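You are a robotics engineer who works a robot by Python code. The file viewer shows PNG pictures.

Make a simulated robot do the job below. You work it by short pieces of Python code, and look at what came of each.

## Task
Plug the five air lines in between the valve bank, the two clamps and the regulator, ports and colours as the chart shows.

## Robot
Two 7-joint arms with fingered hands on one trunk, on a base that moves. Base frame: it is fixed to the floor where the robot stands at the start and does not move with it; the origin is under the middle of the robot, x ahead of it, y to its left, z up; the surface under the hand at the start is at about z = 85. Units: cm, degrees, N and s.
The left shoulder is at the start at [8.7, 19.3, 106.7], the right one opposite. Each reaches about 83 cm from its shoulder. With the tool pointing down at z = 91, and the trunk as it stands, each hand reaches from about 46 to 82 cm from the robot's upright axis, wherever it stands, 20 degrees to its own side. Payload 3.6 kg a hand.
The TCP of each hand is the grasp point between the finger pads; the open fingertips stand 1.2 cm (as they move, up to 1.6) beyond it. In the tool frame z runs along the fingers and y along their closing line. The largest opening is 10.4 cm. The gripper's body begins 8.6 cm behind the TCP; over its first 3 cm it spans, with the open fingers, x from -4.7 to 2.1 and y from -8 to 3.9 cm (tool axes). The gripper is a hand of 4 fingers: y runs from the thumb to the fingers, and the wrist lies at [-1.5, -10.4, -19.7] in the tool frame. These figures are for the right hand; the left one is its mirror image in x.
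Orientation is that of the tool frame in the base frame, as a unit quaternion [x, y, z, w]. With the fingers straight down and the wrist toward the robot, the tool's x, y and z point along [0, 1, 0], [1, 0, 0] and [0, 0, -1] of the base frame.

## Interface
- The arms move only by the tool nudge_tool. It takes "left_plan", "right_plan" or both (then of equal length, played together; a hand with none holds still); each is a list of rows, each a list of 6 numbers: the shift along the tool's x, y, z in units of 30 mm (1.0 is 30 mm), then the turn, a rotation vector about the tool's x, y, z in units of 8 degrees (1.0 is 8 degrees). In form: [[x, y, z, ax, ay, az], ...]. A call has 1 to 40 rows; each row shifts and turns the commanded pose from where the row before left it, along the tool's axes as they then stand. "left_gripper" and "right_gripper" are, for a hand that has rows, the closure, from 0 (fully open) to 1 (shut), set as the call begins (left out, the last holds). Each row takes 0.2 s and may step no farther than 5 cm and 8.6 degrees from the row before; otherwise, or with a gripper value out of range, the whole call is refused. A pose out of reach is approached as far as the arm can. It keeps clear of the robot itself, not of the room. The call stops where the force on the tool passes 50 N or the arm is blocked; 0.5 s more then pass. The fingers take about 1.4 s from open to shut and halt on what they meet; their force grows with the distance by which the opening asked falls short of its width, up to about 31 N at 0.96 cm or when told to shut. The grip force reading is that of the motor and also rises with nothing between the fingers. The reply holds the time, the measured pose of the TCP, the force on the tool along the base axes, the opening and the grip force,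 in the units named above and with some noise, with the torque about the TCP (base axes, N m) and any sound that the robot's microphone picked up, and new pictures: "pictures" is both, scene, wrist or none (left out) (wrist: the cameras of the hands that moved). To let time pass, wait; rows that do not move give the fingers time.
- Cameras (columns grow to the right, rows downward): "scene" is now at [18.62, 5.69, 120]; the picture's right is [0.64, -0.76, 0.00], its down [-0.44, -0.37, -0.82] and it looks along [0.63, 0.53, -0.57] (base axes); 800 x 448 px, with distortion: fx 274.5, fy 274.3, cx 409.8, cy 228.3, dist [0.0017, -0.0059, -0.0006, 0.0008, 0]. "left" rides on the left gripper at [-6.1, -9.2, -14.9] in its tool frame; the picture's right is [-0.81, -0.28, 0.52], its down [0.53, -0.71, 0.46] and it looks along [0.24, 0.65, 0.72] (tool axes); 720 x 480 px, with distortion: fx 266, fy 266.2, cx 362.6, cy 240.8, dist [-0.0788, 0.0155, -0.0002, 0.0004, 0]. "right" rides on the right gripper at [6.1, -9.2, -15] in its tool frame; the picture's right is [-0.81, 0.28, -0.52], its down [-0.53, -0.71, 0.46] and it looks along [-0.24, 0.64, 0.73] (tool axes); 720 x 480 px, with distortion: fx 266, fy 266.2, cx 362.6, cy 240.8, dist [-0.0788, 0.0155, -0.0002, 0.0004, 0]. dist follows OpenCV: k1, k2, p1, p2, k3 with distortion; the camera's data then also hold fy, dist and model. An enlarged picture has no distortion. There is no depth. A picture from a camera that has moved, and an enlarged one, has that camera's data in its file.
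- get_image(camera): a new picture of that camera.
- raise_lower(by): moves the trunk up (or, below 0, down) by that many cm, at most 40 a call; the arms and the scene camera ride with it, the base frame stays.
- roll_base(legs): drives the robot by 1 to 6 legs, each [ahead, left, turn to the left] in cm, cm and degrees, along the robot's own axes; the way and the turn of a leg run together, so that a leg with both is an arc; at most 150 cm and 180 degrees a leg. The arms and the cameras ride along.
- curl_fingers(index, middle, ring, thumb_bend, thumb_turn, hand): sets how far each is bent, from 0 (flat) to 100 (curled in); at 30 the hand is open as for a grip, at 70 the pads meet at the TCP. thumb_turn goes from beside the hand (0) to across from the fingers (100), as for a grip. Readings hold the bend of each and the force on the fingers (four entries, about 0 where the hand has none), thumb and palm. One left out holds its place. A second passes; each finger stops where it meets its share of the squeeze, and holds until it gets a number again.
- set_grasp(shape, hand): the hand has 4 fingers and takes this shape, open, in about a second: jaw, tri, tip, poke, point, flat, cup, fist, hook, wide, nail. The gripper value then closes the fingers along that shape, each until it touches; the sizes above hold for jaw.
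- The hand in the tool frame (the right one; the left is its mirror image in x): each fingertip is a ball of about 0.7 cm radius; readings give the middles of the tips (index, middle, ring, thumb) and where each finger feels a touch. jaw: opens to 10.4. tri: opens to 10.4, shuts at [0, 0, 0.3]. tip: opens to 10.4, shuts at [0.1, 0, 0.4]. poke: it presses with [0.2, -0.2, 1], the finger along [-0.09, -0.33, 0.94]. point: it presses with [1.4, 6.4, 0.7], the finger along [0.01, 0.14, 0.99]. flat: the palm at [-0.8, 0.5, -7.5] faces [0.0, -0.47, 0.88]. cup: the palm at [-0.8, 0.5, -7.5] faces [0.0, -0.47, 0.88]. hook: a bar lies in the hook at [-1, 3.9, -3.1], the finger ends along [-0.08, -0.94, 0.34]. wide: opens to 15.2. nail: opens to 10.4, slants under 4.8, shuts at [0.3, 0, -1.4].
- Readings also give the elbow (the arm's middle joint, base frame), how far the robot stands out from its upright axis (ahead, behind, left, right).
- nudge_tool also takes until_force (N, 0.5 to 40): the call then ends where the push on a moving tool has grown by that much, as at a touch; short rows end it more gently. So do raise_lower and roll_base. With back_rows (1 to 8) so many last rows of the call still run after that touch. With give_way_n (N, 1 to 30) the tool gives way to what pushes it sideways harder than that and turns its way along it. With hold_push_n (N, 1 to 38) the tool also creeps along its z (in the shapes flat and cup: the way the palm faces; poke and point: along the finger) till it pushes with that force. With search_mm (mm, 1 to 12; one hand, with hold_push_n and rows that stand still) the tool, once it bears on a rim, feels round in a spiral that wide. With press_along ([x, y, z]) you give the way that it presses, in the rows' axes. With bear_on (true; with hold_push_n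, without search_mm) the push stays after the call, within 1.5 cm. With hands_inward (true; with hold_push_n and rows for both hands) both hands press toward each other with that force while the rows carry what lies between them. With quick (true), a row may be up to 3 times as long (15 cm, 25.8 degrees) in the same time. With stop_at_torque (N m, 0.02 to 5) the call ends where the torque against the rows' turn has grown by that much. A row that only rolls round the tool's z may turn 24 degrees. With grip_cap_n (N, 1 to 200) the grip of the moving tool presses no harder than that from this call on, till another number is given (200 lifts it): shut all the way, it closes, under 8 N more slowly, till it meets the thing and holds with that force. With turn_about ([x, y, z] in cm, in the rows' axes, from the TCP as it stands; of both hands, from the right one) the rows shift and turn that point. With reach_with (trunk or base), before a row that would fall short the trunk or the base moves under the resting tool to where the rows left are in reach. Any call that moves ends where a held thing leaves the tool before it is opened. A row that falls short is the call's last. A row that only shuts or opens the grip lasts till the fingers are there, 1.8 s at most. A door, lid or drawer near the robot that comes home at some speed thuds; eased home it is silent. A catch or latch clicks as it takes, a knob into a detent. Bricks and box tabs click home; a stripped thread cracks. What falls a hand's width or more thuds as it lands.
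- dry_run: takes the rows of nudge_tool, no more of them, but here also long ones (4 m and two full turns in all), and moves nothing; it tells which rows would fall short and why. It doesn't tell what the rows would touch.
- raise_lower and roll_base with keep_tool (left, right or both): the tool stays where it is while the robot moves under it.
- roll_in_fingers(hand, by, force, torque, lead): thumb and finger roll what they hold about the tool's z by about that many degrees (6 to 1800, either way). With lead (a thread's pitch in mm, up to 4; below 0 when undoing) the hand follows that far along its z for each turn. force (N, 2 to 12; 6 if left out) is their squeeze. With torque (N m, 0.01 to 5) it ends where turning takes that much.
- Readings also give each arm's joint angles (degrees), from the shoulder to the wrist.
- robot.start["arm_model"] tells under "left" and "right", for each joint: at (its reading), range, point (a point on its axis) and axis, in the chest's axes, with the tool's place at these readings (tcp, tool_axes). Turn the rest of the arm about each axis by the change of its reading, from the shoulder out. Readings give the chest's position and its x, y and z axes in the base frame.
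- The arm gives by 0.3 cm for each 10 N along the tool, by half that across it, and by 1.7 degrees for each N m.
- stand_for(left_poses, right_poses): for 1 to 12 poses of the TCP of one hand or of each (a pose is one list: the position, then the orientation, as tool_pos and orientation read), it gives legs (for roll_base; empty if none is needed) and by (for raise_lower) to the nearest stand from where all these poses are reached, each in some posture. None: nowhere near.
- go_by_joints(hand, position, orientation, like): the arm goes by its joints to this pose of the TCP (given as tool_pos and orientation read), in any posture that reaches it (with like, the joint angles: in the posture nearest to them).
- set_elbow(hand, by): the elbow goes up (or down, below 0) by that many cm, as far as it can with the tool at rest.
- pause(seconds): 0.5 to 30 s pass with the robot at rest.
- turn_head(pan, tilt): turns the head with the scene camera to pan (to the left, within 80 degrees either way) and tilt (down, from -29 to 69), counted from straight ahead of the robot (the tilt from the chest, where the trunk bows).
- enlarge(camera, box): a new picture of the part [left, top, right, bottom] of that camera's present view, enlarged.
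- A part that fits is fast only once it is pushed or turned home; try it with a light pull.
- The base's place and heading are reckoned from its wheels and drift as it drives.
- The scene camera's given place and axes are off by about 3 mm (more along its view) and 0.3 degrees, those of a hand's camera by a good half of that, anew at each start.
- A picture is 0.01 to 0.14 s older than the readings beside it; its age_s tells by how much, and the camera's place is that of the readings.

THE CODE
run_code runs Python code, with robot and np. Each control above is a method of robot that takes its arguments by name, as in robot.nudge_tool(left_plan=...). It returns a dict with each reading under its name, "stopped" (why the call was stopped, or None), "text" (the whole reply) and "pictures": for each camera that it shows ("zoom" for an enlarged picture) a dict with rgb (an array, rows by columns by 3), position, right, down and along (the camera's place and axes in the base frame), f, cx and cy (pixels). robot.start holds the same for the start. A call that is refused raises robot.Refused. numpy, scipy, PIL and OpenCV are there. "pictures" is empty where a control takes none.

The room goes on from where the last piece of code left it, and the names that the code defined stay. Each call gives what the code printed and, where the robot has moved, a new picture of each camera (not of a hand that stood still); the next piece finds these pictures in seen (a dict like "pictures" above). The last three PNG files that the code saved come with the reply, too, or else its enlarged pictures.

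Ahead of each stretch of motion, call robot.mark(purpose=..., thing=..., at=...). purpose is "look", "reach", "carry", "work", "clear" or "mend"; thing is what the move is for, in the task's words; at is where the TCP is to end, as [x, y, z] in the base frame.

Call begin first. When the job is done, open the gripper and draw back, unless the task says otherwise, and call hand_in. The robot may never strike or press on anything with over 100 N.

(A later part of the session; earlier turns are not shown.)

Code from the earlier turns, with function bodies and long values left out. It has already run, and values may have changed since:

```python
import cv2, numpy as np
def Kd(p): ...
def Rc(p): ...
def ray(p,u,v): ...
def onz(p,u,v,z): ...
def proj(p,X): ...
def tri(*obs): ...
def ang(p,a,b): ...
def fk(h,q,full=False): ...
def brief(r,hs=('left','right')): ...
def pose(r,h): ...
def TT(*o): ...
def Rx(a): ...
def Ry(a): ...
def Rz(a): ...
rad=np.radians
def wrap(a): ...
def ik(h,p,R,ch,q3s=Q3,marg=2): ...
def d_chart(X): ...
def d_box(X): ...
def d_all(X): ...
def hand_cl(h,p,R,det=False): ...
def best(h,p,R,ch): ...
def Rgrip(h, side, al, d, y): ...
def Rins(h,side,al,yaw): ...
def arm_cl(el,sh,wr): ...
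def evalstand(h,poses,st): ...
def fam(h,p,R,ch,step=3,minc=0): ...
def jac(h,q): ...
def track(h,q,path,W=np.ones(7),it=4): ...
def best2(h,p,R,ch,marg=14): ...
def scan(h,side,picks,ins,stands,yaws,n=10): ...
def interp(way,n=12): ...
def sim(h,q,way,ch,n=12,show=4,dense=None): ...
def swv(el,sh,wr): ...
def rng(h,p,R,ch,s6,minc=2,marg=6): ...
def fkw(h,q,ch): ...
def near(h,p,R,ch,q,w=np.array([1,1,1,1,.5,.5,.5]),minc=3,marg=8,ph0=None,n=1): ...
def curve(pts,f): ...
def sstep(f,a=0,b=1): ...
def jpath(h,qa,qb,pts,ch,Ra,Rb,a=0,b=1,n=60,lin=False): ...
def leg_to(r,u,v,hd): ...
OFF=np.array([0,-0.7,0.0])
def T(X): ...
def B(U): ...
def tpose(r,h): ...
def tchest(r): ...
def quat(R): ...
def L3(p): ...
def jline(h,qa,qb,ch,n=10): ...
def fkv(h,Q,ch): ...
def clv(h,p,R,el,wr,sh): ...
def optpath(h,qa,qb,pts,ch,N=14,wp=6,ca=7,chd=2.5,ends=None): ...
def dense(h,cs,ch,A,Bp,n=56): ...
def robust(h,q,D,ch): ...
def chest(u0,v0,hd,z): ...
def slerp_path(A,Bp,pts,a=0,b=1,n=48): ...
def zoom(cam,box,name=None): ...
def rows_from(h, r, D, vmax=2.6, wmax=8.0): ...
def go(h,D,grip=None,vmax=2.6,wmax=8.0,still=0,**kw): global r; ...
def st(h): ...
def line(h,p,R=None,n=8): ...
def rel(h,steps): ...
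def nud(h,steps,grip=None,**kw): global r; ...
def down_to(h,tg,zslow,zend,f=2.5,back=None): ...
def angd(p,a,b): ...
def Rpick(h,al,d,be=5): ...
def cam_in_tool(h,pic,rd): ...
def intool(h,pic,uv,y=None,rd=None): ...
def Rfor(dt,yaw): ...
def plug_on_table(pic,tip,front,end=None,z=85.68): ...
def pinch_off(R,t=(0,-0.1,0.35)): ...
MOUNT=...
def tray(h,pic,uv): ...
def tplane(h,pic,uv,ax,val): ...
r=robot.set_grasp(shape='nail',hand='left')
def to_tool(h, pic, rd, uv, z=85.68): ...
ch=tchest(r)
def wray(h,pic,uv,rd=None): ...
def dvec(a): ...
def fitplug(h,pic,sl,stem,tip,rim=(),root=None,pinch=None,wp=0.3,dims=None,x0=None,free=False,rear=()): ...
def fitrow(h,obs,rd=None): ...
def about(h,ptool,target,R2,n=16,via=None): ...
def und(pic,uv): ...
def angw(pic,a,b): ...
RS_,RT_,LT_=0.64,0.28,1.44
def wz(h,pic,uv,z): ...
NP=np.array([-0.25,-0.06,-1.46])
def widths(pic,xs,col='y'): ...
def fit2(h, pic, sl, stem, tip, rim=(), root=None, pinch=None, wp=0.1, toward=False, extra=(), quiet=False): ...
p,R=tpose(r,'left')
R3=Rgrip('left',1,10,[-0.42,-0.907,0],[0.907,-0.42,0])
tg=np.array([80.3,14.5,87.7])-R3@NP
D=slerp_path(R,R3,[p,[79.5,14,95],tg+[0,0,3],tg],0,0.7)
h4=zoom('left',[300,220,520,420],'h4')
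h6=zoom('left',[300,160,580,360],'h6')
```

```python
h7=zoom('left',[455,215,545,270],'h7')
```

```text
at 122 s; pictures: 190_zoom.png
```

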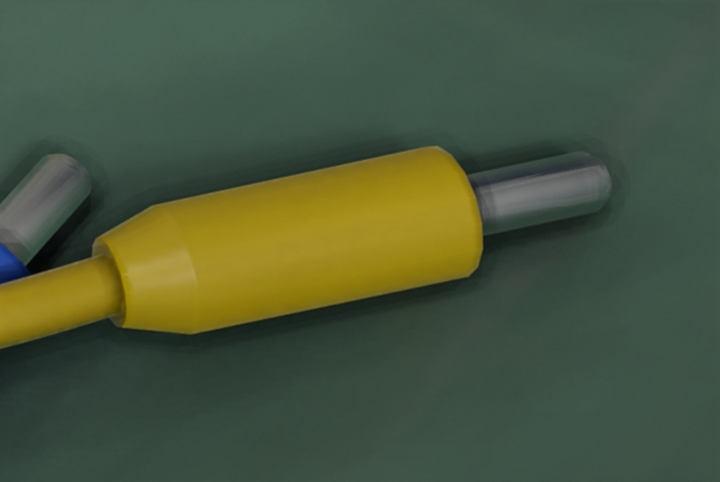

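```python
C,d=fit2('left',h7,[(160,203),(300,174),(432,146),(195,333),(330,306),(465,277)],[(480,172),(580,153),(490,232),(592,210)],(600,180),[(452,157),(474,190),(483,235),(479,262)],extra=[((188,245),2.55,RS_),((197,290),2.55,RS_)])
p,R=tpose(r,'left');Cw=p+R@C;dw=R@d;print(Cw,Cw-2.0*dw)
fr,dd=plug_on_table(h7,(600,180),(452,212),(108,284),z=85.8)
BOX=np.array([[57.1,68.1,14.8,37,80,91.4],[64.8,68.2,20.3,35.5,80,93.6],[60.7,62.4,16.5,35.1,80,92.65],[55,69.1,-8.5,5.8,80,88.7],[55,69.1,45.5,60,80,88.7],[55,69,13.8,38,80,88.7],[66.4,68.9,-13,66,80,88.1],[55.5,58,-13,66,80,88.1],
 [58,64.7,-7,4.6,80,92.8],[62,63.8,-4.8,2.6,80,94.15],[58,64.7,46.6,58.2,80,92.8],[62,63.8,48.8,56,80,94.15],[57,65.5,-12,-9.3,80,95.2],[57,65.5,60.8,63.3,80,95.2],[74.8,80,-12.6,-2.4,80,95.1],[75.5,79.2,-11.8,-8.2,80,98.8],[77.1,78.9,-5.5,-3.7,80,96.65],[72.8,75,-11.5,-7,80,93]])
HS=np.array([[6.2,-10.1,-16.0,1.7],[6.4,-11.5,-18,0.8],[3.5,-8.3,-15.2,0.8],[-1.5,-10.4,-19.7,4.6],[-1.5,-6.6,-14.6,3.9],[-0.9,-3.8,-11.8,3.2],[-0.7,-0.5,-9.5,2.8],[-0.7,2,-8,2.3],[0.6,-3,-7.3,1.8],[0.4,-3.9,-5,1.25],[0.25,-4.0,-2.5,1.0],[0.4,4.2,-4,1.0],[0.35,2.6,-2.1,0.85],[-2.6,3.2,-4.3,1.],[-2.6,0,-4.5,0.95],[-0.9,3.4,-3.6,1],[-0.9,0.3,-3.7,0.9]])
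GP=np.array([-0.3,-0.3,-1.0])   # the plug's axis in the nail groove (left hand)
port=np.array([61.55,21.57,92.63])
for al in(0,6,12):
  for yw in(-150,-165,-180,-195,-210):
    Ri=Rins('left',1,al,yw);seat=port+[0,0,2.0]-Ri@GP;hc=hand_cl('left',seat,Ri,True);w,q=rng('left',seat,Ri,ch,1)
    print(al,yw,'cam %.1f wr %.1f fl %.1f thb %.1f %.1f idx %.1f'%(hc[0],hc[3],hc[4],hc[8],hc[10],hc[12]),round(w),None if q is None else np.round(q).astype(int))
```

```text
front [-10.4    0.12   4.14] d [-0.92 -0.17  0.34] alpha 20.2 yaw -9.9 rms 0.010 | world dir [-0.57 -0.81 -0.17] tip [75.34  3.25 85.67]
[76.16  4.41 85.92] [77.29  6.02 86.26]
tip [75.23  3.47 85.8 ] front [76.05  4.41 85.8 ] end [78.09  6.74 85.8 ] dir -131.1 len [1.25 4.34]
0 -150 cam -0.2 wr 0.6 fl 0.2 thb -0.1 0.3 idx 2.1 17 [-54  20  45  93 -12  77 -38  39  49 115]
0 -165 cam -1.1 wr 1.3 fl -0.9 thb -0.1 0.1 idx 2.1 0 None
0 -180 cam 0.7 wr 1.9 fl -1.1 thb -0.9 0.1 idx 2.0 0 None
0 -195 cam 2.0 wr 4.0 fl 0.2 thb -1.1 0.1 idx 1.7 0 None
0 -210 cam 2.0 wr 6.8 fl 2.4 thb -1.1 0.1 idx 1.4 0 None
6 -150 cam 0.8 wr 2.3 fl 1.4 thb 0.5 0.5 idx 2.2 6 [-55  19  48  96 -16  73 -30  39  50 115]
6 -165 cam 0.3 wr 2.9 fl 0.4 thb 0.5 0.2 idx 2.2 6 [-53  28  48  87 -19  88 -30  44  48 115]
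6 -180 cam 1.2 wr 2.8 fl 0.3 thb -0.3 0.2 idx 2.0 1 [  51   95 -138   77   38  109  -89   63   29  124]
6 -195 cam 3.6 wr 4.7 fl 1.2 thb -0.4 0.2 idx 1.8 0 None
6 -210 cam 3.6 wr 7.7 fl 3.0 thb -0.4 0.2 idx 1.5 0 None
12 -150 cam 1.6 wr 4.1 fl 2.7 thb 1.2 0.6 idx 2.2 12 [  19   97 -117  100   65  106  -96   63   28  126]
12 -165 cam 0.8 wr 4.4 fl 1.7 thb 1.2 0.4 idx 2.3 111 [-59  30  48  90 -18  83 -28  45  48 118]
12 -180 cam 1.6 wr 3.9 fl 1.7 thb 0.3 0.4 idx 2.1 86 [  19   97 -108   81   40  105  -88   63   28  126]
12 -195 cam 5.2 wr 5.7 fl 2.4 thb 0.2 0.4 idx 1.9 24 [  24   96 -105   73   25  106  -83   63   28  125]
12 -210 cam 5.3 wr 8.1 fl 3.8 thb 0.2 0.4 idx 1.6 15 [  49   96 -117   66    7  109  -77   63   29  124]
at 122 s; pictures: none, as the robot has not moved
```

```python
PT={'P':np.array([61.52,17.34,92.63]),'4':np.array([61.55,21.57,92.63]),'3':np.array([61.6,25.82,92.63]),'2':np.array([61.63,30.07,92.63]),'1':np.array([61.66,34.3,92.63]),
'RO':np.array([62.93,1.77,94.1]),'RS':np.array([62.83,-3.93,94.1]),'REG':np.array([77.97,-4.57,96.6]),'LS':np.array([62.9,49.8,94.1]),'LO':np.array([62.9,55.4,94.1])}
def pickpose(h,c,az,al):
    R=Rpick(h,al,[np.cos(rad(az)),np.sin(rad(az)),0],0);return np.array(c)-R@(NP*[1 if h=='left' else -1,1,1]),R
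def inspose(h,k,al,yw,s=2.0):
    R=Rins(h,1,al,yw);return PT[k]+[0,0,s]-R@(GP*[1 if h=='left' else -1,1,1]),R
res=[]
for hd in(-90,-77,-60,-45,-30,-15):
    for v0 in range(15,56,5):
        for z in(125.1,119):
            c_=chest({15:22,30:20.5,45:18,60:15.5,77:13.4,90:12}[-hd],v0,hd,z)
            a=[max((rng('left',*pickpose('left',c,az,al),c_,1)[0],al) for al in(5,15,25)) for c,az in(([77.3,6,86.1],-127),([79.4,8.8,85.8],-90),([83.2,8,85.8],-90))]
            if min(x[0] for x in a)<=0: continue
            b=[max((rng('left',*inspose('left',k,4,y),c_,1,marg=8)[0],y) for y in(-178,-190,-200)) for k in('4','2','RO','RS')]
            res.append((round(min([x[0] for x in a]+[x[0] for x in b[:1]])),hd,v0,z,[(round(x),y) for x,y in a],[(round(x),y) for x,y in b]))
res.sort(key=lambda a:-a[0])
for x in res[:16]: print(x)
```

```text
(119, -77, 30, 125.1, [(134, 5), (119, 15), (130, 15)], [(130, -178), (20, -178), (60, -178), (46, -178)])
(115, -90, 40, 125.1, [(121, 15), (115, 5), (120, 15)], [(131, -190), (30, -190), (54, -178), (19, -178)])
(84, -90, 40, 119, [(87, 15), (84, 25), (91, 25)], [(86, -190), (19, -190), (39, -178), (49, -178)])
(73, -90, 45, 119, [(76, 15), (73, 25), (76, 25)], [(101, -190), (66, -178), (47, -178), (53, -178)])
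(58, -77, 30, 119, [(66, 15), (58, 5), (73, 25)], [(85, -178), (60, -178), (49, -178), (55, -178)])
(57, -60, 45, 119, [(68, 15), (63, 25), (62, 25)], [(57, -178), (79, -178), (50, -178), (0, -178)])
(55, -90, 50, 119, [(65, 5), (55, 5), (63, 25)], [(101, -178), (88, -190), (51, -178), (0, -178)])
(54, -90, 35, 119, [(102, 15), (80, 15), (96, 25)], [(54, -178), (0, -178), (51, -178), (36, -190)])
(54, -45, 50, 119, [(123, 25), (78, 15), (76, 25)], [(54, -200), (46, -200), (59, -178), (0, -178)])
(54, -30, 45, 119, [(120, 25), (79, 15), (73, 25)], [(54, -200), (47, -200), (59, -178), (0, -178)])
(53, -77, 35, 125.1, [(70, 15), (57, 5), (53, 5)], [(109, -190), (106, -190), (46, -178), (21, -178)])
(51, -60, 50, 119, [(93, 15), (73, 15), (77, 25)], [(51, -200), (63, -178), (55, -178), (0, -178)])
(51, -45, 45, 119, [(90, 15), (73, 15), (77, 25)], [(51, -200), (49, -178), (66, -190), (0, -178)])
(51, -30, 40, 119, [(92, 15), (76, 15), (77, 25)], [(51, -200), (44, -200), (56, -178), (0, -178)])
(50, -77, 35, 119, [(65, 15), (50, 5), (55, 5)], [(106, -190), (85, -190), (63, -178), (46, -178)])
(48, -90, 35, 125.1, [(125, 15), (121, 15), (124, 5)], [(48, -178), (21, -178), (58, -178), (48, -178)])
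at 122 s; pictures: none, as the robot has not moved
```

```python
pc=Cw-2.0*dw;az=np.degrees(np.arctan2(dw[1],dw[0]))
Rp=Rgrip('left',1,5,dw,np.cross([0,0,1.],dw)/np.linalg.norm(np.cross([0,0,1.],dw)));tgp=pc-Rp@NP;print(Rp,tgp,np.round(hand_cl('left',tgp,Rp,True),1))
p,R=tpose(r,'left');q=np.array(r['left_joint angles'])
D1=slerp_path(R,Rp,[p,p+[0,-0.5,2.5],tgp+[0,0,5]],0.1,1)
o=track('left',q,[(a,b,ch) for a,b in D1]);q1=o[-1,:7];print(o[-1])
for v0 in(30,33,36):
    print('==',v0)
    path=[(tgp+[0,0,5],Rp,(ch[0]+[0,(v0-20)*f,0],ch[1])) for f in np.linspace(0,1,12)]
    o=track('left',q1,path);q2=o[-1,:7];c2_=path[-1][2];print(o[-1])
    for yw in(-180,-192):
        seat,Ri=inspose('left','4',5,yw);hov=seat+[0,0,5]
        D=interp([(tgp+[0,0,5],Rp),(tgp,Rp)],4)+slerp_path(Rp,Ri,[tgp,tgp+[-0.5,0.5,6],np.r_[(tgp*0.5+hov*0.5)[:2],hov[2]-0.5],hov],0.1,1)+interp([(hov,Ri),(seat,Ri)],5)
        robust('left',q2,[D[0]]+D,c2_)
```

```text
[[ 0.57  0.82  0.05]
 [ 0.81 -0.58  0.07]
 [ 0.09  0.   -1.  ]] [77.56  6.29 84.83] [5.3 8.1 7.3 8.9 6.3 6.7 6.1 5.3 4.6 3.5 1.3 2.8 1.  3.3 3.6 2.5 2.7]
[-32.45 138.99 -46.54 109.31 144.97  35.26  25.91  58.91   6.7  136.22   0.     0.  ]
== 30
[-37.53 146.39 -34.57 101.12 156.66  23.52  24.37  56.4   12.38 135.72   0.     0.  ]
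  end [-45 104 -41  86  52 106 -91] [ 64.  31. 125.] min arm 5.0 hand -0.4 maxerr [0. 0.]
  end [-44 103 -42  86  51 105 -90] [ 64.  32. 125.] min arm 5.0 hand -0.4 maxerr [0. 0.]
  end [-56 107 -36  86  56 110 -94] [ 64.  29. 124.] min arm 4.8 hand -0.4 maxerr [0. 0.]
  end [-44 102 -36  78  39 106 -85] [ 64.  32. 124.] min arm 5.9 hand -0.5 maxerr [0. 0.]
  end [-42 101 -37  78  39 105 -84] [ 64.  32. 124.] min arm 5.9 hand -0.5 maxerr [0. 0.]
  end [-55 105 -31  78  44 109 -88] [ 64.  30. 124.] min arm 5.9 hand -0.5 maxerr [0. 0.]
== 33
[-38.55 146.54 -30.91  96.73 160.98  18.95  20.83  56.29  14.98 135.3    0.46   0.14]
  end [-53 109 -35  88  57 106 -91] [ 64.  31. 125.] min arm 5.0 hand -0.4 maxerr [0. 0.]
  end [-50 108 -36  88  56 105 -90] [ 64.  32. 125.] min arm 5.0 hand -0.4 maxerr [0. 0.]
  end [-61 113 -34  88  61 111 -94] [ 64.  29. 124.] min arm 4.8 hand -0.4 maxerr [0. 0.]
  end [-54 108 -29  79  46 107 -86] [ 64.  32. 124.] min arm 5.9 hand -0.5 maxerr [0. 0.]
  end [-50 106 -30  79  43 105 -84] [ 64.  33. 124.] min arm 5.9 hand -0.5 maxerr [0. 0.]
  end [-60 111 -29  79  50 110 -89] [ 64.  30. 124.] min arm 5.8 hand -0.5 maxerr [0. 0.]
== 36
[-40.57 146.99 -27.81  91.43 163.62  14.52  19.44  56.12  17.32 134.52   1.13   0.33]
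  end [-58 115 -32  89  63 108 -92] [ 64.  31. 124.] min arm 4.9 hand -0.4 maxerr [1.3 0.4]
  end [-55 113 -32  89  61 106 -90] [ 64.  32. 125.] min arm 5.0 hand -0.4 maxerr [1.3 0.4]
  end [-63 118 -32  89  67 112 -93] [ 64.  29. 124.] min arm 4.8 hand -0.4 maxerr [1.3 0.4]
  end [-59 114 -27  80  53 109 -87] [ 64.  31. 124.] min arm 5.9 hand -0.5 maxerr [1.2 0.3]
  end [-55 111 -26  80  49 106 -84] [ 64.  33. 124.] min arm 5.9 hand -0.5 maxerr [1.2 0.3]
  end [-62 117 -28  80  55 111 -89] [ 64.  30. 123.] min arm 5.8 hand -0.5 maxerr [1.2 0.3]
at 122 s; pictures: none, as the robot has not moved
```

```python
def fam(h,p,R,ch,step=3,minc=2,s6=1):
    o=ik(h,p,R,ch)
    if o is None: print('none');return
    q,sh,wr=o;c=arm_cl(q[:,7:],sh,wr);g=(c>minc)&(q[:,5]*s6>0);q=q[g];c=c[g];ph=swv(q[:,7:],sh,wr);i=np.argsort(ph)
    print('sh',sh,'wr',wr,'hand',round(hand_cl(h,p,R),1))
    for j in i[::step]: print('  %4d'%ph[j],np.round(q[j,:7]).astype(int),np.round(q[j,7:]),round(c[j],1))
c2_=(ch[0]+[0,13,0],ch[1])
fam('left',tgp,Rp,c2_,3);fam('left',*inspose('left','4',5,-185),c2_,3);fam('left',*pickpose('left',[79.4,8.8,85.8],-90,10),c2_,3)
```

```text
sh [ 33.14  33.09 124.43] wr [ 68.94  12.15 104.6 ] hand 1.0
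   -51 [115  14 134  92 143  35  72] [ 49.   6. 125.] 2.4
    15 [ -40  126  -10   92 -159   23  -40] [ 62.  22. 131.] 9.8
    34 [ -38  113    2   92 -147   30  -68] [ 64.  28. 128.] 8.6
    46 [ -42  105   14   92 -143   35  -81] [ 64.  31. 126.] 7.3
    53 [ -49  100   26   92 -142   38  -88] [ 64.  33. 124.] 6.4
    57 [ -58   98   38   92 -142   40  -92] [ 64.  34. 123.] 5.8
    58 [ 118   82 -138   92 -142   40  -93] [ 64.  34. 123.] 5.7
    60 [ 108   84 -126   92 -142   41  -95] [ 64.  34. 122.] 5.3
    62 [  97   84 -114   92 -142   42  -97] [ 64.  35. 122.] 5.0
    64 [  87   85 -102   92 -142   43  -98] [ 64.  35. 122.] 4.7
    65 [  76   85  -90   92 -142   44  -99] [ 64.  35. 121.] 4.5
    66 [  65   85  -78   92 -142   44 -101] [ 64.  36. 121.] 4.3
    68 [  54   84  -66   92 -142   45 -102] [ 64.  36. 120.] 4.0
    70 [  43   84  -54   92 -143   46 -104] [ 64.  36. 120.] 3.7
    72 [  33   82  -42   92 -143   47 -106] [ 64.  37. 119.] 3.3
    76 [  23   81  -30   92 -143   49 -108] [ 64.  37. 118.] 2.7
sh [ 33.14  33.09 124.43] wr [73.24 39.11 98.05] hand -0.5
   -18 [-50 107 -34  84  51 105 -88] [ 64.  32. 125.] 5.2
    -8 [146  78 138  84  45 100 -83] [ 64.  35. 125.] 5.4
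    -5 [152  79 134  84  43  98 -82] [ 64.  36. 125.] 5.4
    -1 [163  81 126  84  40  97 -80] [ 64.  37. 125.] 5.5
     1 [ -6  98 -62  84  39  95 -78] [ 64.  38. 125.] 5.5
     4 [  8  97 -74  84  36  94 -76] [ 64.  39. 125.] 5.5
     7 [ 23  97 -86  84  34  93 -75] [ 64.  40. 125.] 5.6
    10 [ 37  97 -98  84  33  92 -73] [ 63.  41. 125.] 5.6
    12 [  51   98 -110   84   31   91  -71] [ 63.  42. 125.] 5.6
    16 [  66   99 -122   84   28   90  -69] [ 63.  43. 125.] 5.6
    21 [  82  101 -134   84   24   88  -66] [ 62.  44. 124.] 5.6
    64 [-50  57  34  84  -9  84 -37] [ 56.  53. 117.] 4.8
    91 [-34  43  42  84 -30  90 -19] [ 52.  54. 110.] 3.8
   101 [ 152  142 -134   84  -37   94  -13] [ 50.  53. 107.] 2.9
sh [ 33.14  33.09 124.43] wr [ 69.04  13.69 103.48] hand 0.6
   -46 [116  18 138  92 153  26  94] [ 51.   7. 125.] 3.3
     8 [ -43  129  -14   92 -151   27   -5] [ 61.  21. 130.] 9.7
    29 [ -39  114   -2   92 -143   36  -31] [ 64.  27. 128.] 8.6
    43 [ -41  105   10   92 -142   42  -44] [ 64.  31. 126.] 7.3
    50 [ -48  100   22   92 -143   46  -50] [ 64.  33. 124.] 6.3
    54 [ -57   97   34   92 -143   47  -54] [ 64.  34. 123.] 5.8
    56 [ -64   96   42   92 -143   48  -55] [ 64.  35. 123.] 5.5
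    57 [ 109   85 -130   92 -143   49  -56] [ 64.  35. 122.] 5.3
    59 [  98   85 -118   92 -144   50  -58] [ 64.  35. 122.] 5.0
    61 [  87   86 -106   92 -144   50  -59] [ 64.  36. 122.] 4.8
    62 [  76   86  -94   92 -144   51  -60] [ 64.  36. 121.] 4.6
    63 [  65   86  -82   92 -144   51  -61] [ 64.  36. 121.] 4.4
    64 [  54   85  -70   92 -144   52  -62] [ 64.  36. 121.] 4.2
    66 [  43   85  -58   92 -145   52  -63] [ 64.  37. 120.] 4.0
    68 [  32   84  -46   92 -145   53  -64] [ 64.  37. 120.] 3.7
    70 [  22   83  -34   92 -146   54  -66] [ 64.  38. 119.] 3.3
    74 [  13   80  -22   92 -147   56  -69] [ 63.  38. 118.] 2.6
at 122 s; pictures: none, as the robot has not moved
```

```python
lg=leg_to(r,13.4,30,-77.0);print(lg)
q=np.array(r['left_joint angles']);p,R=tpose(r,'left')
print(track('left',q,[(p,R,(ch[0]+[0,10*f,0],ch[1])) for f in np.linspace(0,1,12)])[-1])
robot.mark(purpose='reach',thing='yellow air line, right end',at=L3(tgp))
r=robot.roll_base(legs=[lg],keep_tool='left');st('left');ch=tchest(r);print(ch[0],r['robot x, y, heading'])
h8=zoom('left',[380,100,620,330],'h8')
```

```text
[-9.3544092748717, 2.4557594789960318, 0.0]
[-23.59 123.31 -43.32  96.88 133.85  26.21  38.46  62.38  24.29 134.09   0.     0.  ]
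t 125.0 stop None | p [80.91 14.71 88.14] F [-0.  -0.1 -0.3] open 5.24 ff 0.0 [0.0, 0.0, 0.1, 0.1, 0.0, 0.0]
   idx [-0.05  3.35 -1.09] thb [-0.02 -3.41 -1.13] q [-22 123 -44  97 134  26  37] elb [ 63.  25. 134.]
[ 14.29  27.37 125.28] [9.12, 31.0, -68.1]
at 125 s; pictures: scene, right, left, 192_zoom.png
```

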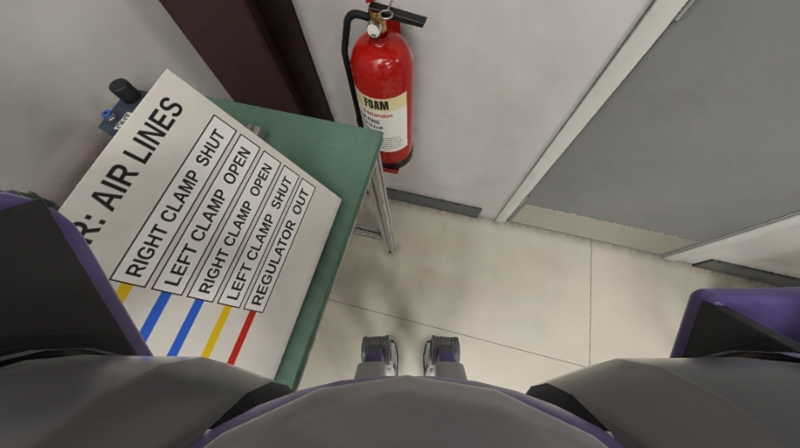

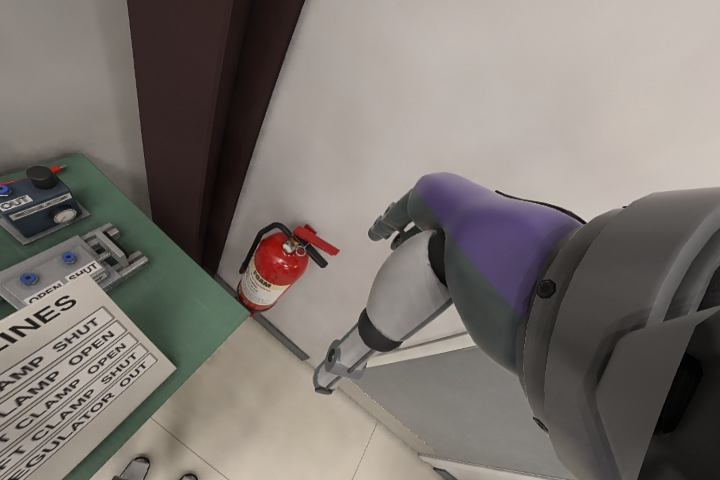

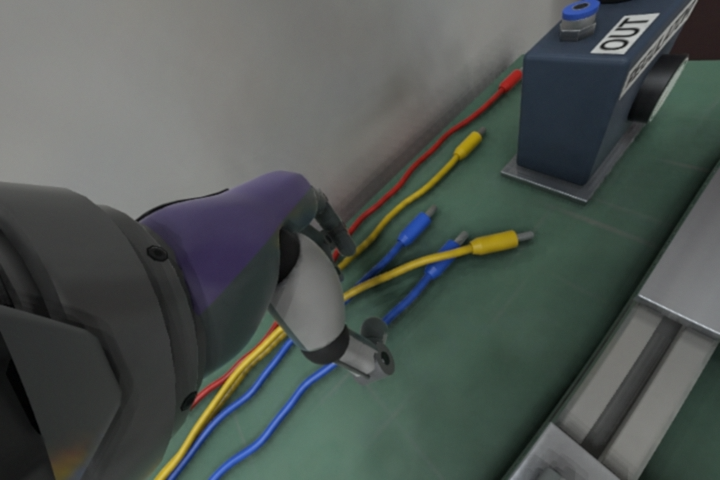

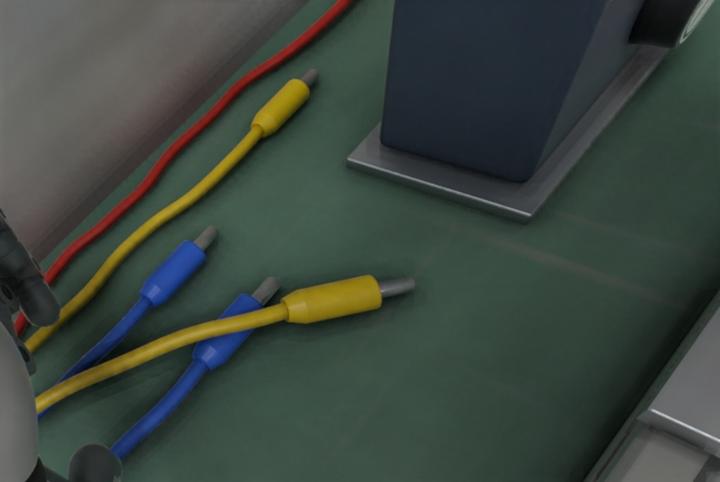

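```python
e=np.mean([T(onz(h8,527,218,85.4))-T(onz(h6,698,104,85.4)),T(onz(h8,412,284,85.7))-T(onz(h6,565,178,85.7)),T(onz(h8,347,160,85.4))-T(onz(h6,488,35,85.4))],0);print(e)
OFF=OFF+e*[1,1,0];ch=tchest(r)
fr=T(onz(h8,376,290,85.88));en=T(onz(h8,285,311,86.35));print(fr,en)
dw=(fr-en)/np.linalg.norm(fr-en);pc=fr-1.8*dw;yv=np.cross([0,0,1.],dw);yv/=np.linalg.norm(yv)
Rp=Rgrip('left',1,5,dw,yv);tgp=pc-Rp@NP;print(tgp)
p,R=tpose(r,'left');D=slerp_path(R,Rp,[p,(p+tgp)/2+[0,0,1.8],tgp+[0,0,2.4],tgp+[0,0,1.7]],0,0.8)
robust('left',np.array(r['left_joint angles']),D+interp([D[-1],(tgp,Rp)],3),ch)
go('left',D,grip=0.785,grip_cap_n=8,vmax=1.3,wmax=6)
i1=zoom('left',[300,230,430,350],'i1')
```

```text
[0.09 0.16 0.  ]
[75.95  4.36 85.88] [77.8   7.03 86.35]
[77.2   6.06 84.69]
  end [-49 145 -29  96 158  28  28] [ 57.  11. 131.] min arm 8.2 hand 0.9 maxerr [0. 0.]
  end [-46 140 -26  96 164  26  15] [ 59.  13. 132.] min arm 9.0 hand 0.9 maxerr [0. 0.]
  end [-50 146 -30  96 156  29  31] [ 57.  10. 131.] min arm 7.9 hand 0.9 maxerr [0. 0.]
t 127.3 stop None | p [77.1   6.26 86.26] F [-0.1 -0.4 -0.1] open 2.32 ff 0.1 [0.0, 0.0, 0.0, 0.1, 0.0, 0.1]
   idx [-0.29  1.8  -1.38] thb [-0.17 -1.89 -1.51] q [-45 145 -31  99 157  28  27] elb [ 57.  11. 132.]
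at 127 s; pictures: scene, left, 195_zoom.png
```

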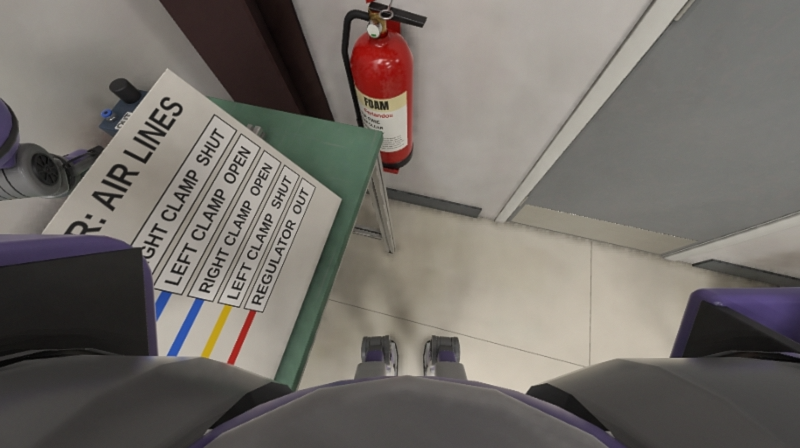

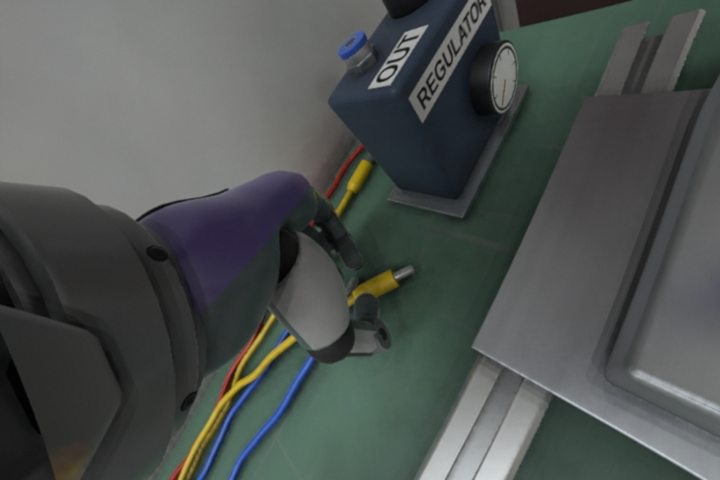

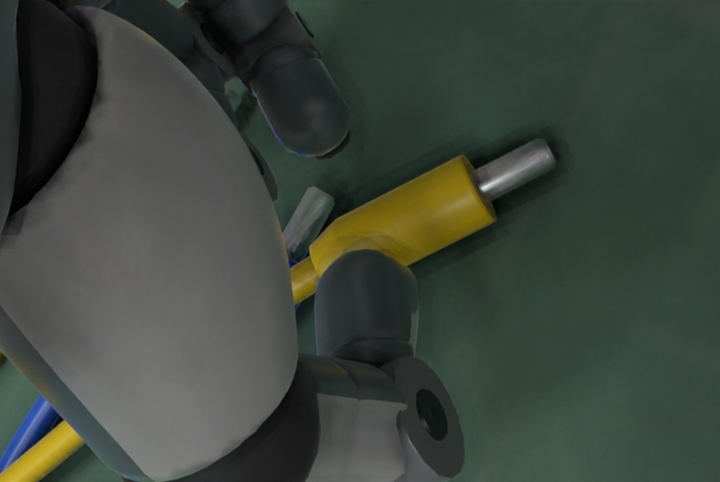

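```python
import inspect
print(tgp,Rp,fr,dw,NP,GP)
st('left')
i1=zoom('left',[260,200,470,380],'i1')
```

```text
[77.2   6.06 84.69] [[ 0.57  0.82  0.03]
 [ 0.82 -0.57  0.05]
 [ 0.06  0.   -1.  ]] [75.95  4.36 85.88] [-0.56 -0.81 -0.14] [-0.25 -0.06 -1.46] [-0.3 -0.3 -1. ]
t 127.3 stop None | p [77.1   6.26 86.26] F [-0.1 -0.4 -0.1] open 2.32 ff 0.1 [0.0, 0.0, 0.0, 0.1, 0.0, 0.1]
   idx [-0.29  1.8  -1.38] thb [-0.17 -1.89 -1.51] q [-45 145 -31  99 157  28  27] elb [ 57.  11. 132.]
at 127 s; pictures: 197_zoom.png
```

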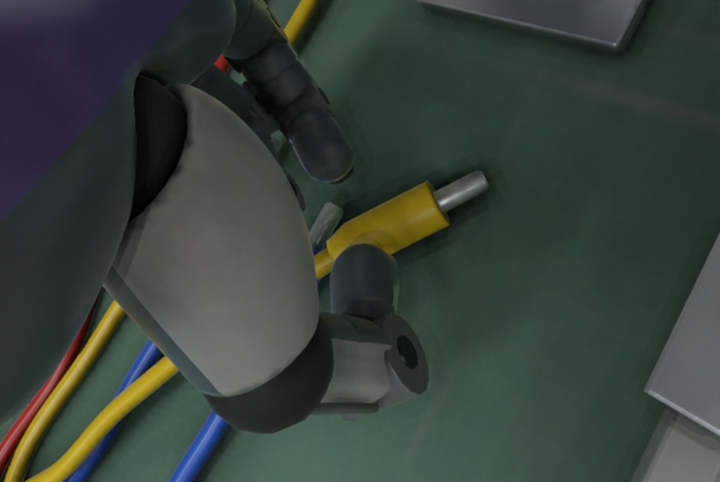

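```python
p,R=tpose(r,'left')
for nm,uv,z in(('front',(434,204),85.88),('tip',(483,180),85.7),('taper',(330,258),86.2),('B1tip',(334,208),85.68)):
    x=to_tool('left',i1,r,uv,z);print(nm,np.round(x,2),np.round(p+R@x,2))
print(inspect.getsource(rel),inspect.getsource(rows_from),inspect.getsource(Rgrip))
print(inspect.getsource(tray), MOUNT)
```

```text
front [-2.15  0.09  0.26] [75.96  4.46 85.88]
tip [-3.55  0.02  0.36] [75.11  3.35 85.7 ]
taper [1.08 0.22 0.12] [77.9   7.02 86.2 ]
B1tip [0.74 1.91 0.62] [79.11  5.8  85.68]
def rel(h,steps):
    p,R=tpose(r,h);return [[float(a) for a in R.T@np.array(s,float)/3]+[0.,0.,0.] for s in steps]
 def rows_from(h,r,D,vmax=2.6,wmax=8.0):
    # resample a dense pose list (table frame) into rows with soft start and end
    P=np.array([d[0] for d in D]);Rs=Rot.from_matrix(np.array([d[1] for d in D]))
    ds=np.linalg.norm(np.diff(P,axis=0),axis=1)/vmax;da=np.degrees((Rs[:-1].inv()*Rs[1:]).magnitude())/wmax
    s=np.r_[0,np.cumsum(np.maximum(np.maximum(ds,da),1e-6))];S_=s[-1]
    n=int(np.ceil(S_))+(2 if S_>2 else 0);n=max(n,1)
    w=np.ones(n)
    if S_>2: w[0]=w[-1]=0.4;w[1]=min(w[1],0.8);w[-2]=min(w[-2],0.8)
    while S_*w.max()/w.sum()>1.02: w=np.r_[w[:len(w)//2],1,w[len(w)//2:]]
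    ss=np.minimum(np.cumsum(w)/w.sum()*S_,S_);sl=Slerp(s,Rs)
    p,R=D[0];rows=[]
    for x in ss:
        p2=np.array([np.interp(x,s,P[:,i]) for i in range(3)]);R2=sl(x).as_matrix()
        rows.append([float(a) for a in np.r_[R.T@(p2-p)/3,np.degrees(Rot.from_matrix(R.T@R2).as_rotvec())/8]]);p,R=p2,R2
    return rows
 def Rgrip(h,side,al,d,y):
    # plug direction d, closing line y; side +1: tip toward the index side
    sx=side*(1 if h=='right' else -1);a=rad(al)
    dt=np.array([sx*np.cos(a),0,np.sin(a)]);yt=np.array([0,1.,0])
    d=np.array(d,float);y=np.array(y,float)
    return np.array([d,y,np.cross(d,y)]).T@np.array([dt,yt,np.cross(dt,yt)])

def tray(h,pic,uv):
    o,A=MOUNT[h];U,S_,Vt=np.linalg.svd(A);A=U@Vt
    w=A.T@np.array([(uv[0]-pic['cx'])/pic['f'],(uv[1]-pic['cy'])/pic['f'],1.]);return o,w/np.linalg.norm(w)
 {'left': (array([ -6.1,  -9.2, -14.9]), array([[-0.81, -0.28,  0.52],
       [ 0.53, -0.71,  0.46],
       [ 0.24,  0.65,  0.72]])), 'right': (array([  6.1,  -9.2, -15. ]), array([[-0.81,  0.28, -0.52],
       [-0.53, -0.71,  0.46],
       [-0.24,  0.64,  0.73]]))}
at 127 s; pictures: none, as the robot has not moved
```

```python
p,R=tpose(r,'left')
tg=p+R@np.array([-0.12,0.15,0]);tg[2]=85.1
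robot.mark(purpose='reach',thing='yellow air line, right plug',at=L3([tg[0],tg[1],84.7]))
d=tg-p
nud('left',[d/2,d/2])
dn=[float(a) for a in R.T@np.array([0,0,-1.])]
r=robot.nudge_tool(left_plan=[[0.]*6]*4,hold_push_n=3,press_along=dn);st('left')
i2=zoom('left',[260,200,470,380],'i2')
```

```text
t 128.2 stop None | p [77.27  5.97 85.24] F [-0.1  0.6  0. ] open 2.32 ff 0.1 [0.0, 0.0, 0.1, 0.1, 0.1, 0.0]
   idx [-0.29  1.8  -1.38] thb [-0.17 -1.89 -1.51] q [-46 144 -30  98 158  27  25] elb [ 58.  12. 132.]
t 129.3 stop None | p [77.26  6.   84.89] F [-0.2  0.8 -0.1] open 2.32 ff 0.1 [0.1, 0.0, 0.1, 0.0, 0.0, 0.0]
   idx [-0.29  1.8  -1.38] thb [-0.17 -1.89 -1.51] q [-47 144 -29  97 158  28  25] elb [ 58.  11. 131.]
at 129 s; pictures: scene, left, 200_zoom.png
```

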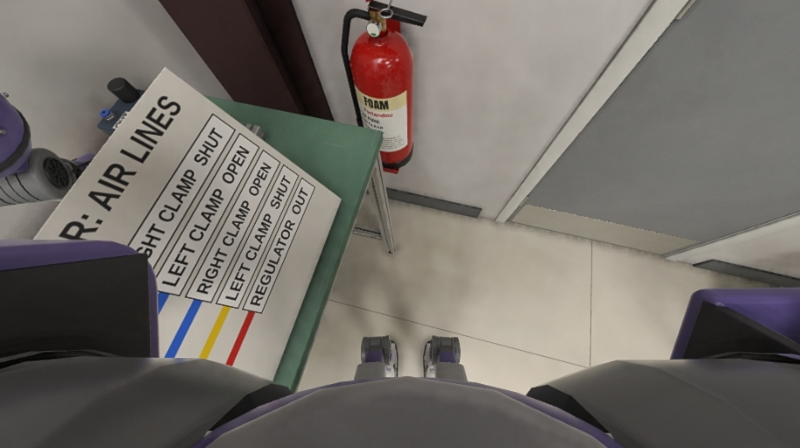

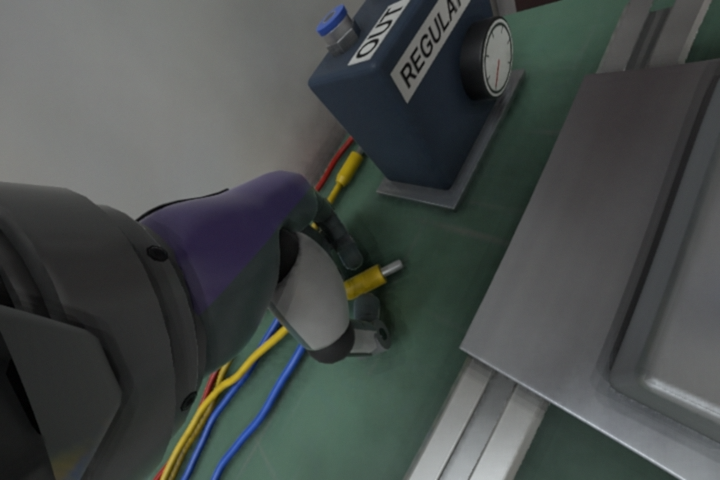

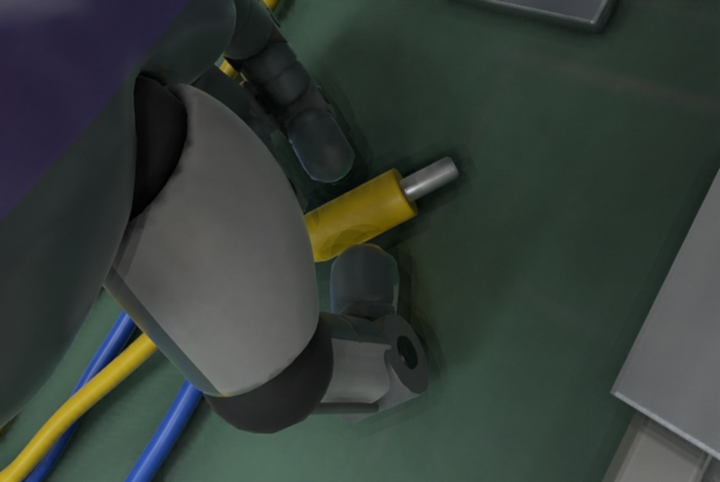

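```python
r=robot.nudge_tool(left_plan=[[0.]*6]*5,hold_push_n=3,press_along=dn);st('left');print(r['text'][:600])
i2=zoom('left',[260,200,470,380],'i2')
```

```text
t 130.5 stop None | p [77.22  5.97 84.25] F [0.1 0.6 1. ] open 2.33 ff 0.1 [0.4, 0.1, 0.0, 0.0, 0.0, 0.2]
   idx [-0.29  1.8  -1.38] thb [-0.17 -1.89 -1.51] q [-48 144 -29  96 159  28  25] elb [ 58.  11. 131.]
clock: 130.5
left_tool_pos: [75.72, 16.53, 84.25]
left_orientation: [0.85, 0.527, 0.024, -0.014]
left_contact_force: [0.0, 0.6, 1.0]
left_mean force: [0.31, -0.09, 0.13]
left_torque: [0.03, 0.01, 0.01]
left_opening: 2.33
left_finger_force: 0.1
left_shape: nail
left_bend: [72.0, 93.0, 95.0, 50.0, 100.0]
left_finger forces: [0.4, 0.1, 0.0, 0.0, 0.0, 0.2]
left_fingertips: [[-0.29, 1.8, -1.38], [0.91, -0.44, -4.65], [2.45, -0.74, -5.52], [-0.17, -1.89, -1.51]]
left_touch: [[-0.54, 1.36, -0.73], -, -, -]
left_joint angles: [-47.8, 143.8, -28.6, 96.4, 158.9, 27.9, 25.3]
left_elbow: [55.59, 18.92, 13
at 131 s; pictures: scene, left, 203_zoom.png
```

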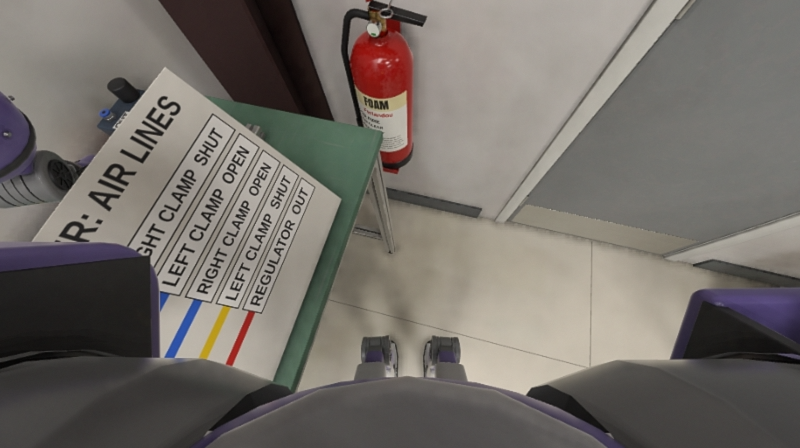

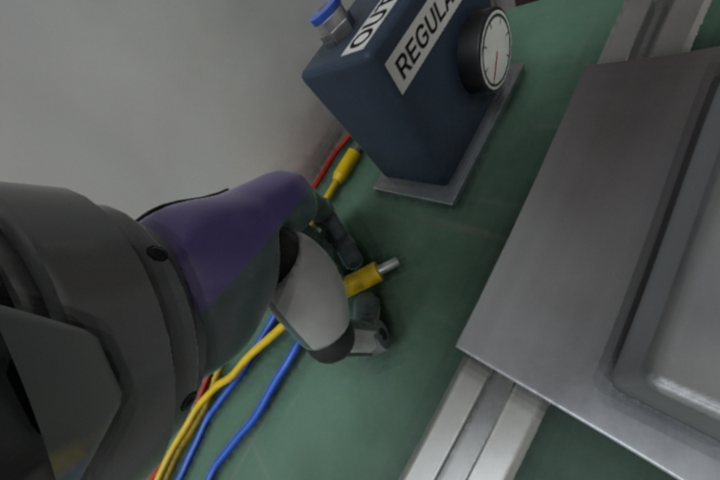

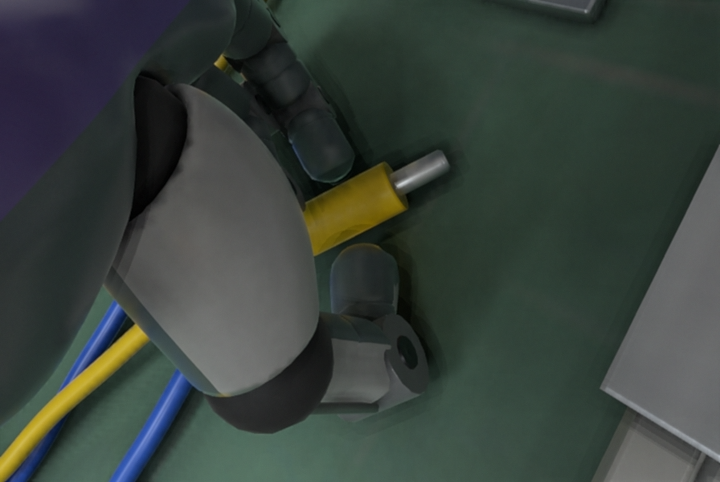

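```python
r=robot.nudge_tool(left_plan=[[0.]*6]*7,left_gripper=1.0,grip_cap_n=5,hold_push_n=3,press_along=dn);st('left');print(r['left_touch'],r['left_bend'])
i3=zoom('left',[260,200,470,380],'i3')
```

```text
t 133.3 stop None | p [77.21  5.93 84.23] F [-0.1 -0.8  2.8] open 0.93 ff 5.7 [7.3, 0.1, 0.0, 0.0, 4.1, 0.0]
   idx [-0.42  1.13 -1.4 ] thb [-0.17 -1.29 -1.59] q [-48 144 -28  96 159  28  25] elb [ 58.  11. 131.]
[[-0.55, 0.88, -1.09], None, None, [-0.3, -0.7, -1.66]] [74.0, 99.0, 100.0, 50.0, 100.0]
at 133 s; pictures: scene, left, 206_zoom.png
```

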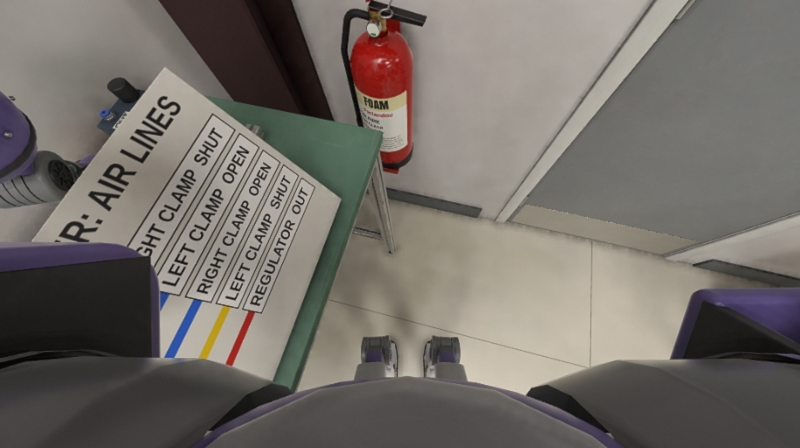

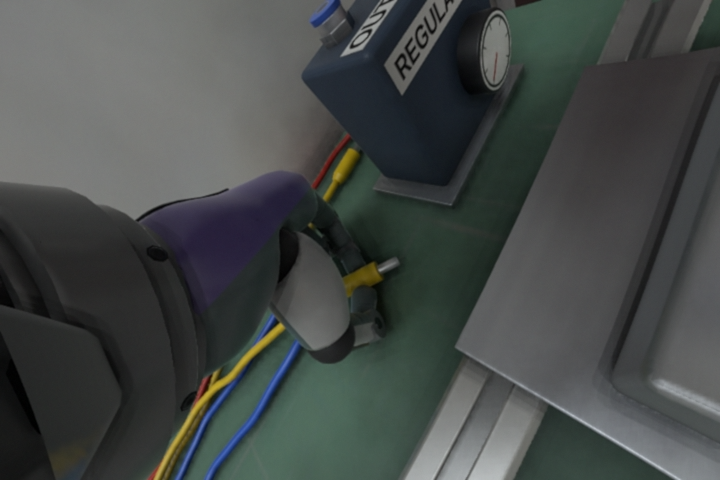

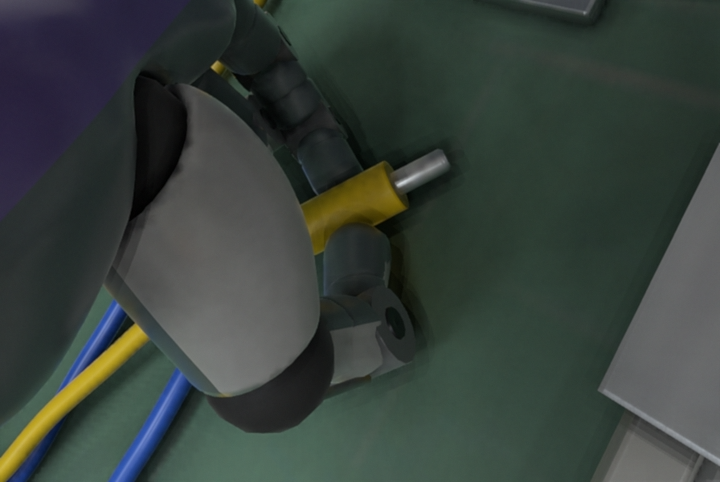

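```python
p,R=tpose(r,'left')
robot.mark(purpose='carry',thing='yellow air line, right plug',at=L3(p+[0,0,3.2]))
nud('left',[[0,0,0.5],[0,0,0.8],[0,0,0.8],[0,0,0.8],[0,0,0.8]],grip=1.0,grip_cap_n=9);print(r['left_touch'],r['left_bend'])
i4=zoom('left',[310,230,430,330],'i4')
```

```text
t 134.8 stop None | p [77.31  6.09 87.99] F [ 0.4  0.7 -0.2] open 0.78 ff 8.6 [7.5, 0.1, 0.0, 0.0, 7.4, 0.0]
   idx [-0.32  0.91 -1.36] thb [-0.31 -1.31 -1.63] q [-40 145 -33 100 157  26  25] elb [ 57.  12. 134.]
[[-0.26, 0.48, -1.44], None, None, [-0.22, -0.72, -1.65]] [75.0, 100.0, 100.0, 50.0, 100.0]
at 135 s; pictures: scene, left, 209_zoom.png
```

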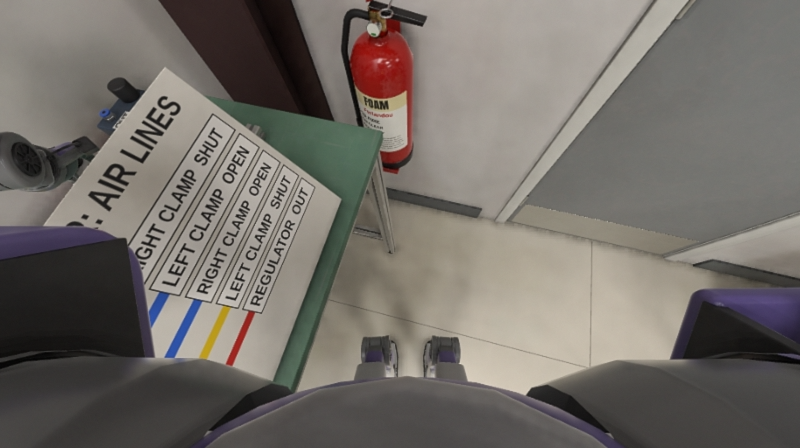

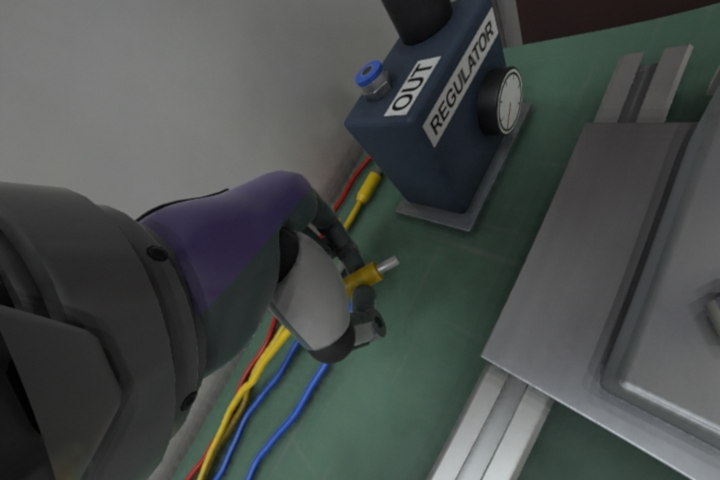

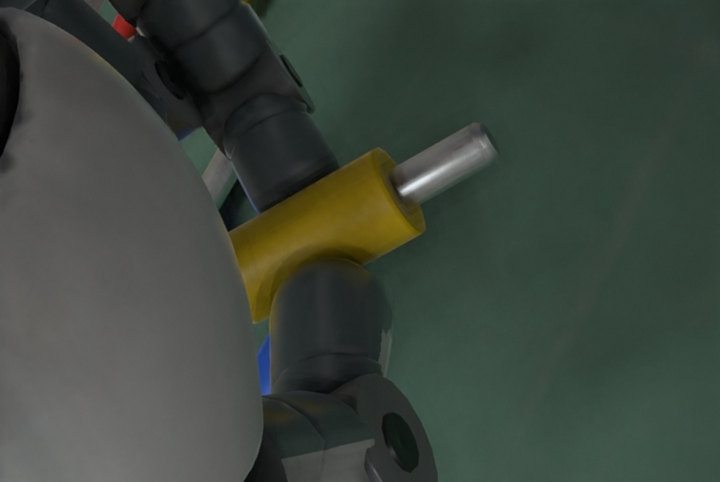

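```python
C,d=fit2('left',i4,[(230,233),(340,168),(372,151),(368,264),(418,237),(256,322)],[(400,164),(468,127),(422,203),(490,161)],(486,141),rim=[(390,157),(424,222),(393,195)],pinch=(-0.25,-0.12,-1.55),toward=True)
print(BOX); print(HS)
```

```text
front [-1.87  0.2  -1.31] d [-1.   -0.01  0.05] alpha 3.0 yaw -0.6 rms 0.022 | world dir [-0.57 -0.81 -0.11] tip [75.54  3.21 89.04]
[[ 57.1   68.1   14.8   37.    80.    91.4 ]
 [ 64.8   68.2   20.3   35.5   80.    93.6 ]
 [ 60.7   62.4   16.5   35.1   80.    92.65]
 [ 55.    69.1   -8.5    5.8   80.    88.7 ]
 [ 55.    69.1   45.5   60.    80.    88.7 ]
 [ 55.    69.    13.8   38.    80.    88.7 ]
 [ 66.4   68.9  -13.    66.    80.    88.1 ]
 [ 55.5   58.   -13.    66.    80.    88.1 ]
 [ 58.    64.7   -7.     4.6   80.    92.8 ]
 [ 62.    63.8   -4.8    2.6   80.    94.15]
 [ 58.    64.7   46.6   58.2   80.    92.8 ]
 [ 62.    63.8   48.8   56.    80.    94.15]
 [ 57.    65.5  -12.    -9.3   80.    95.2 ]
 [ 57.    65.5   60.8   63.3   80.    95.2 ]
 [ 74.8   80.   -12.6   -2.4   80.    95.1 ]
 [ 75.5   79.2  -11.8   -8.2   80.    98.8 ]
 [ 77.1   78.9   -5.5   -3.7   80.    96.65]
 [ 72.8   75.   -11.5   -7.    80.    93.  ]]
[[  6.2  -10.1  -16.     1.7 ]
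 [  6.4  -11.5  -18.     0.8 ]
 [  3.5   -8.3  -15.2    0.8 ]
 [ -1.5  -10.4  -19.7    4.6 ]
 [ -1.5   -6.6  -14.6    3.9 ]
 [ -0.9   -3.8  -11.8    3.2 ]
 [ -0.7   -0.5   -9.5    2.8 ]
 [ -0.7    2.    -8.     2.3 ]
 [  0.6   -3.    -7.3    1.8 ]
 [  0.4   -3.9   -5.     1.25]
 [  0.25  -4.    -2.5    1.  ]
 [  0.4    4.2   -4.     1.  ]
 [  0.35   2.6   -2.1    0.85]
 [ -2.6    3.2   -4.3    1.  ]
 [ -2.6    0.    -4.5    0.95]
 [ -0.9    3.4   -3.6    1.  ]
 [ -0.9    0.3   -3.7    0.9 ]]
at 135 s; pictures: none, as the robot has not moved
```

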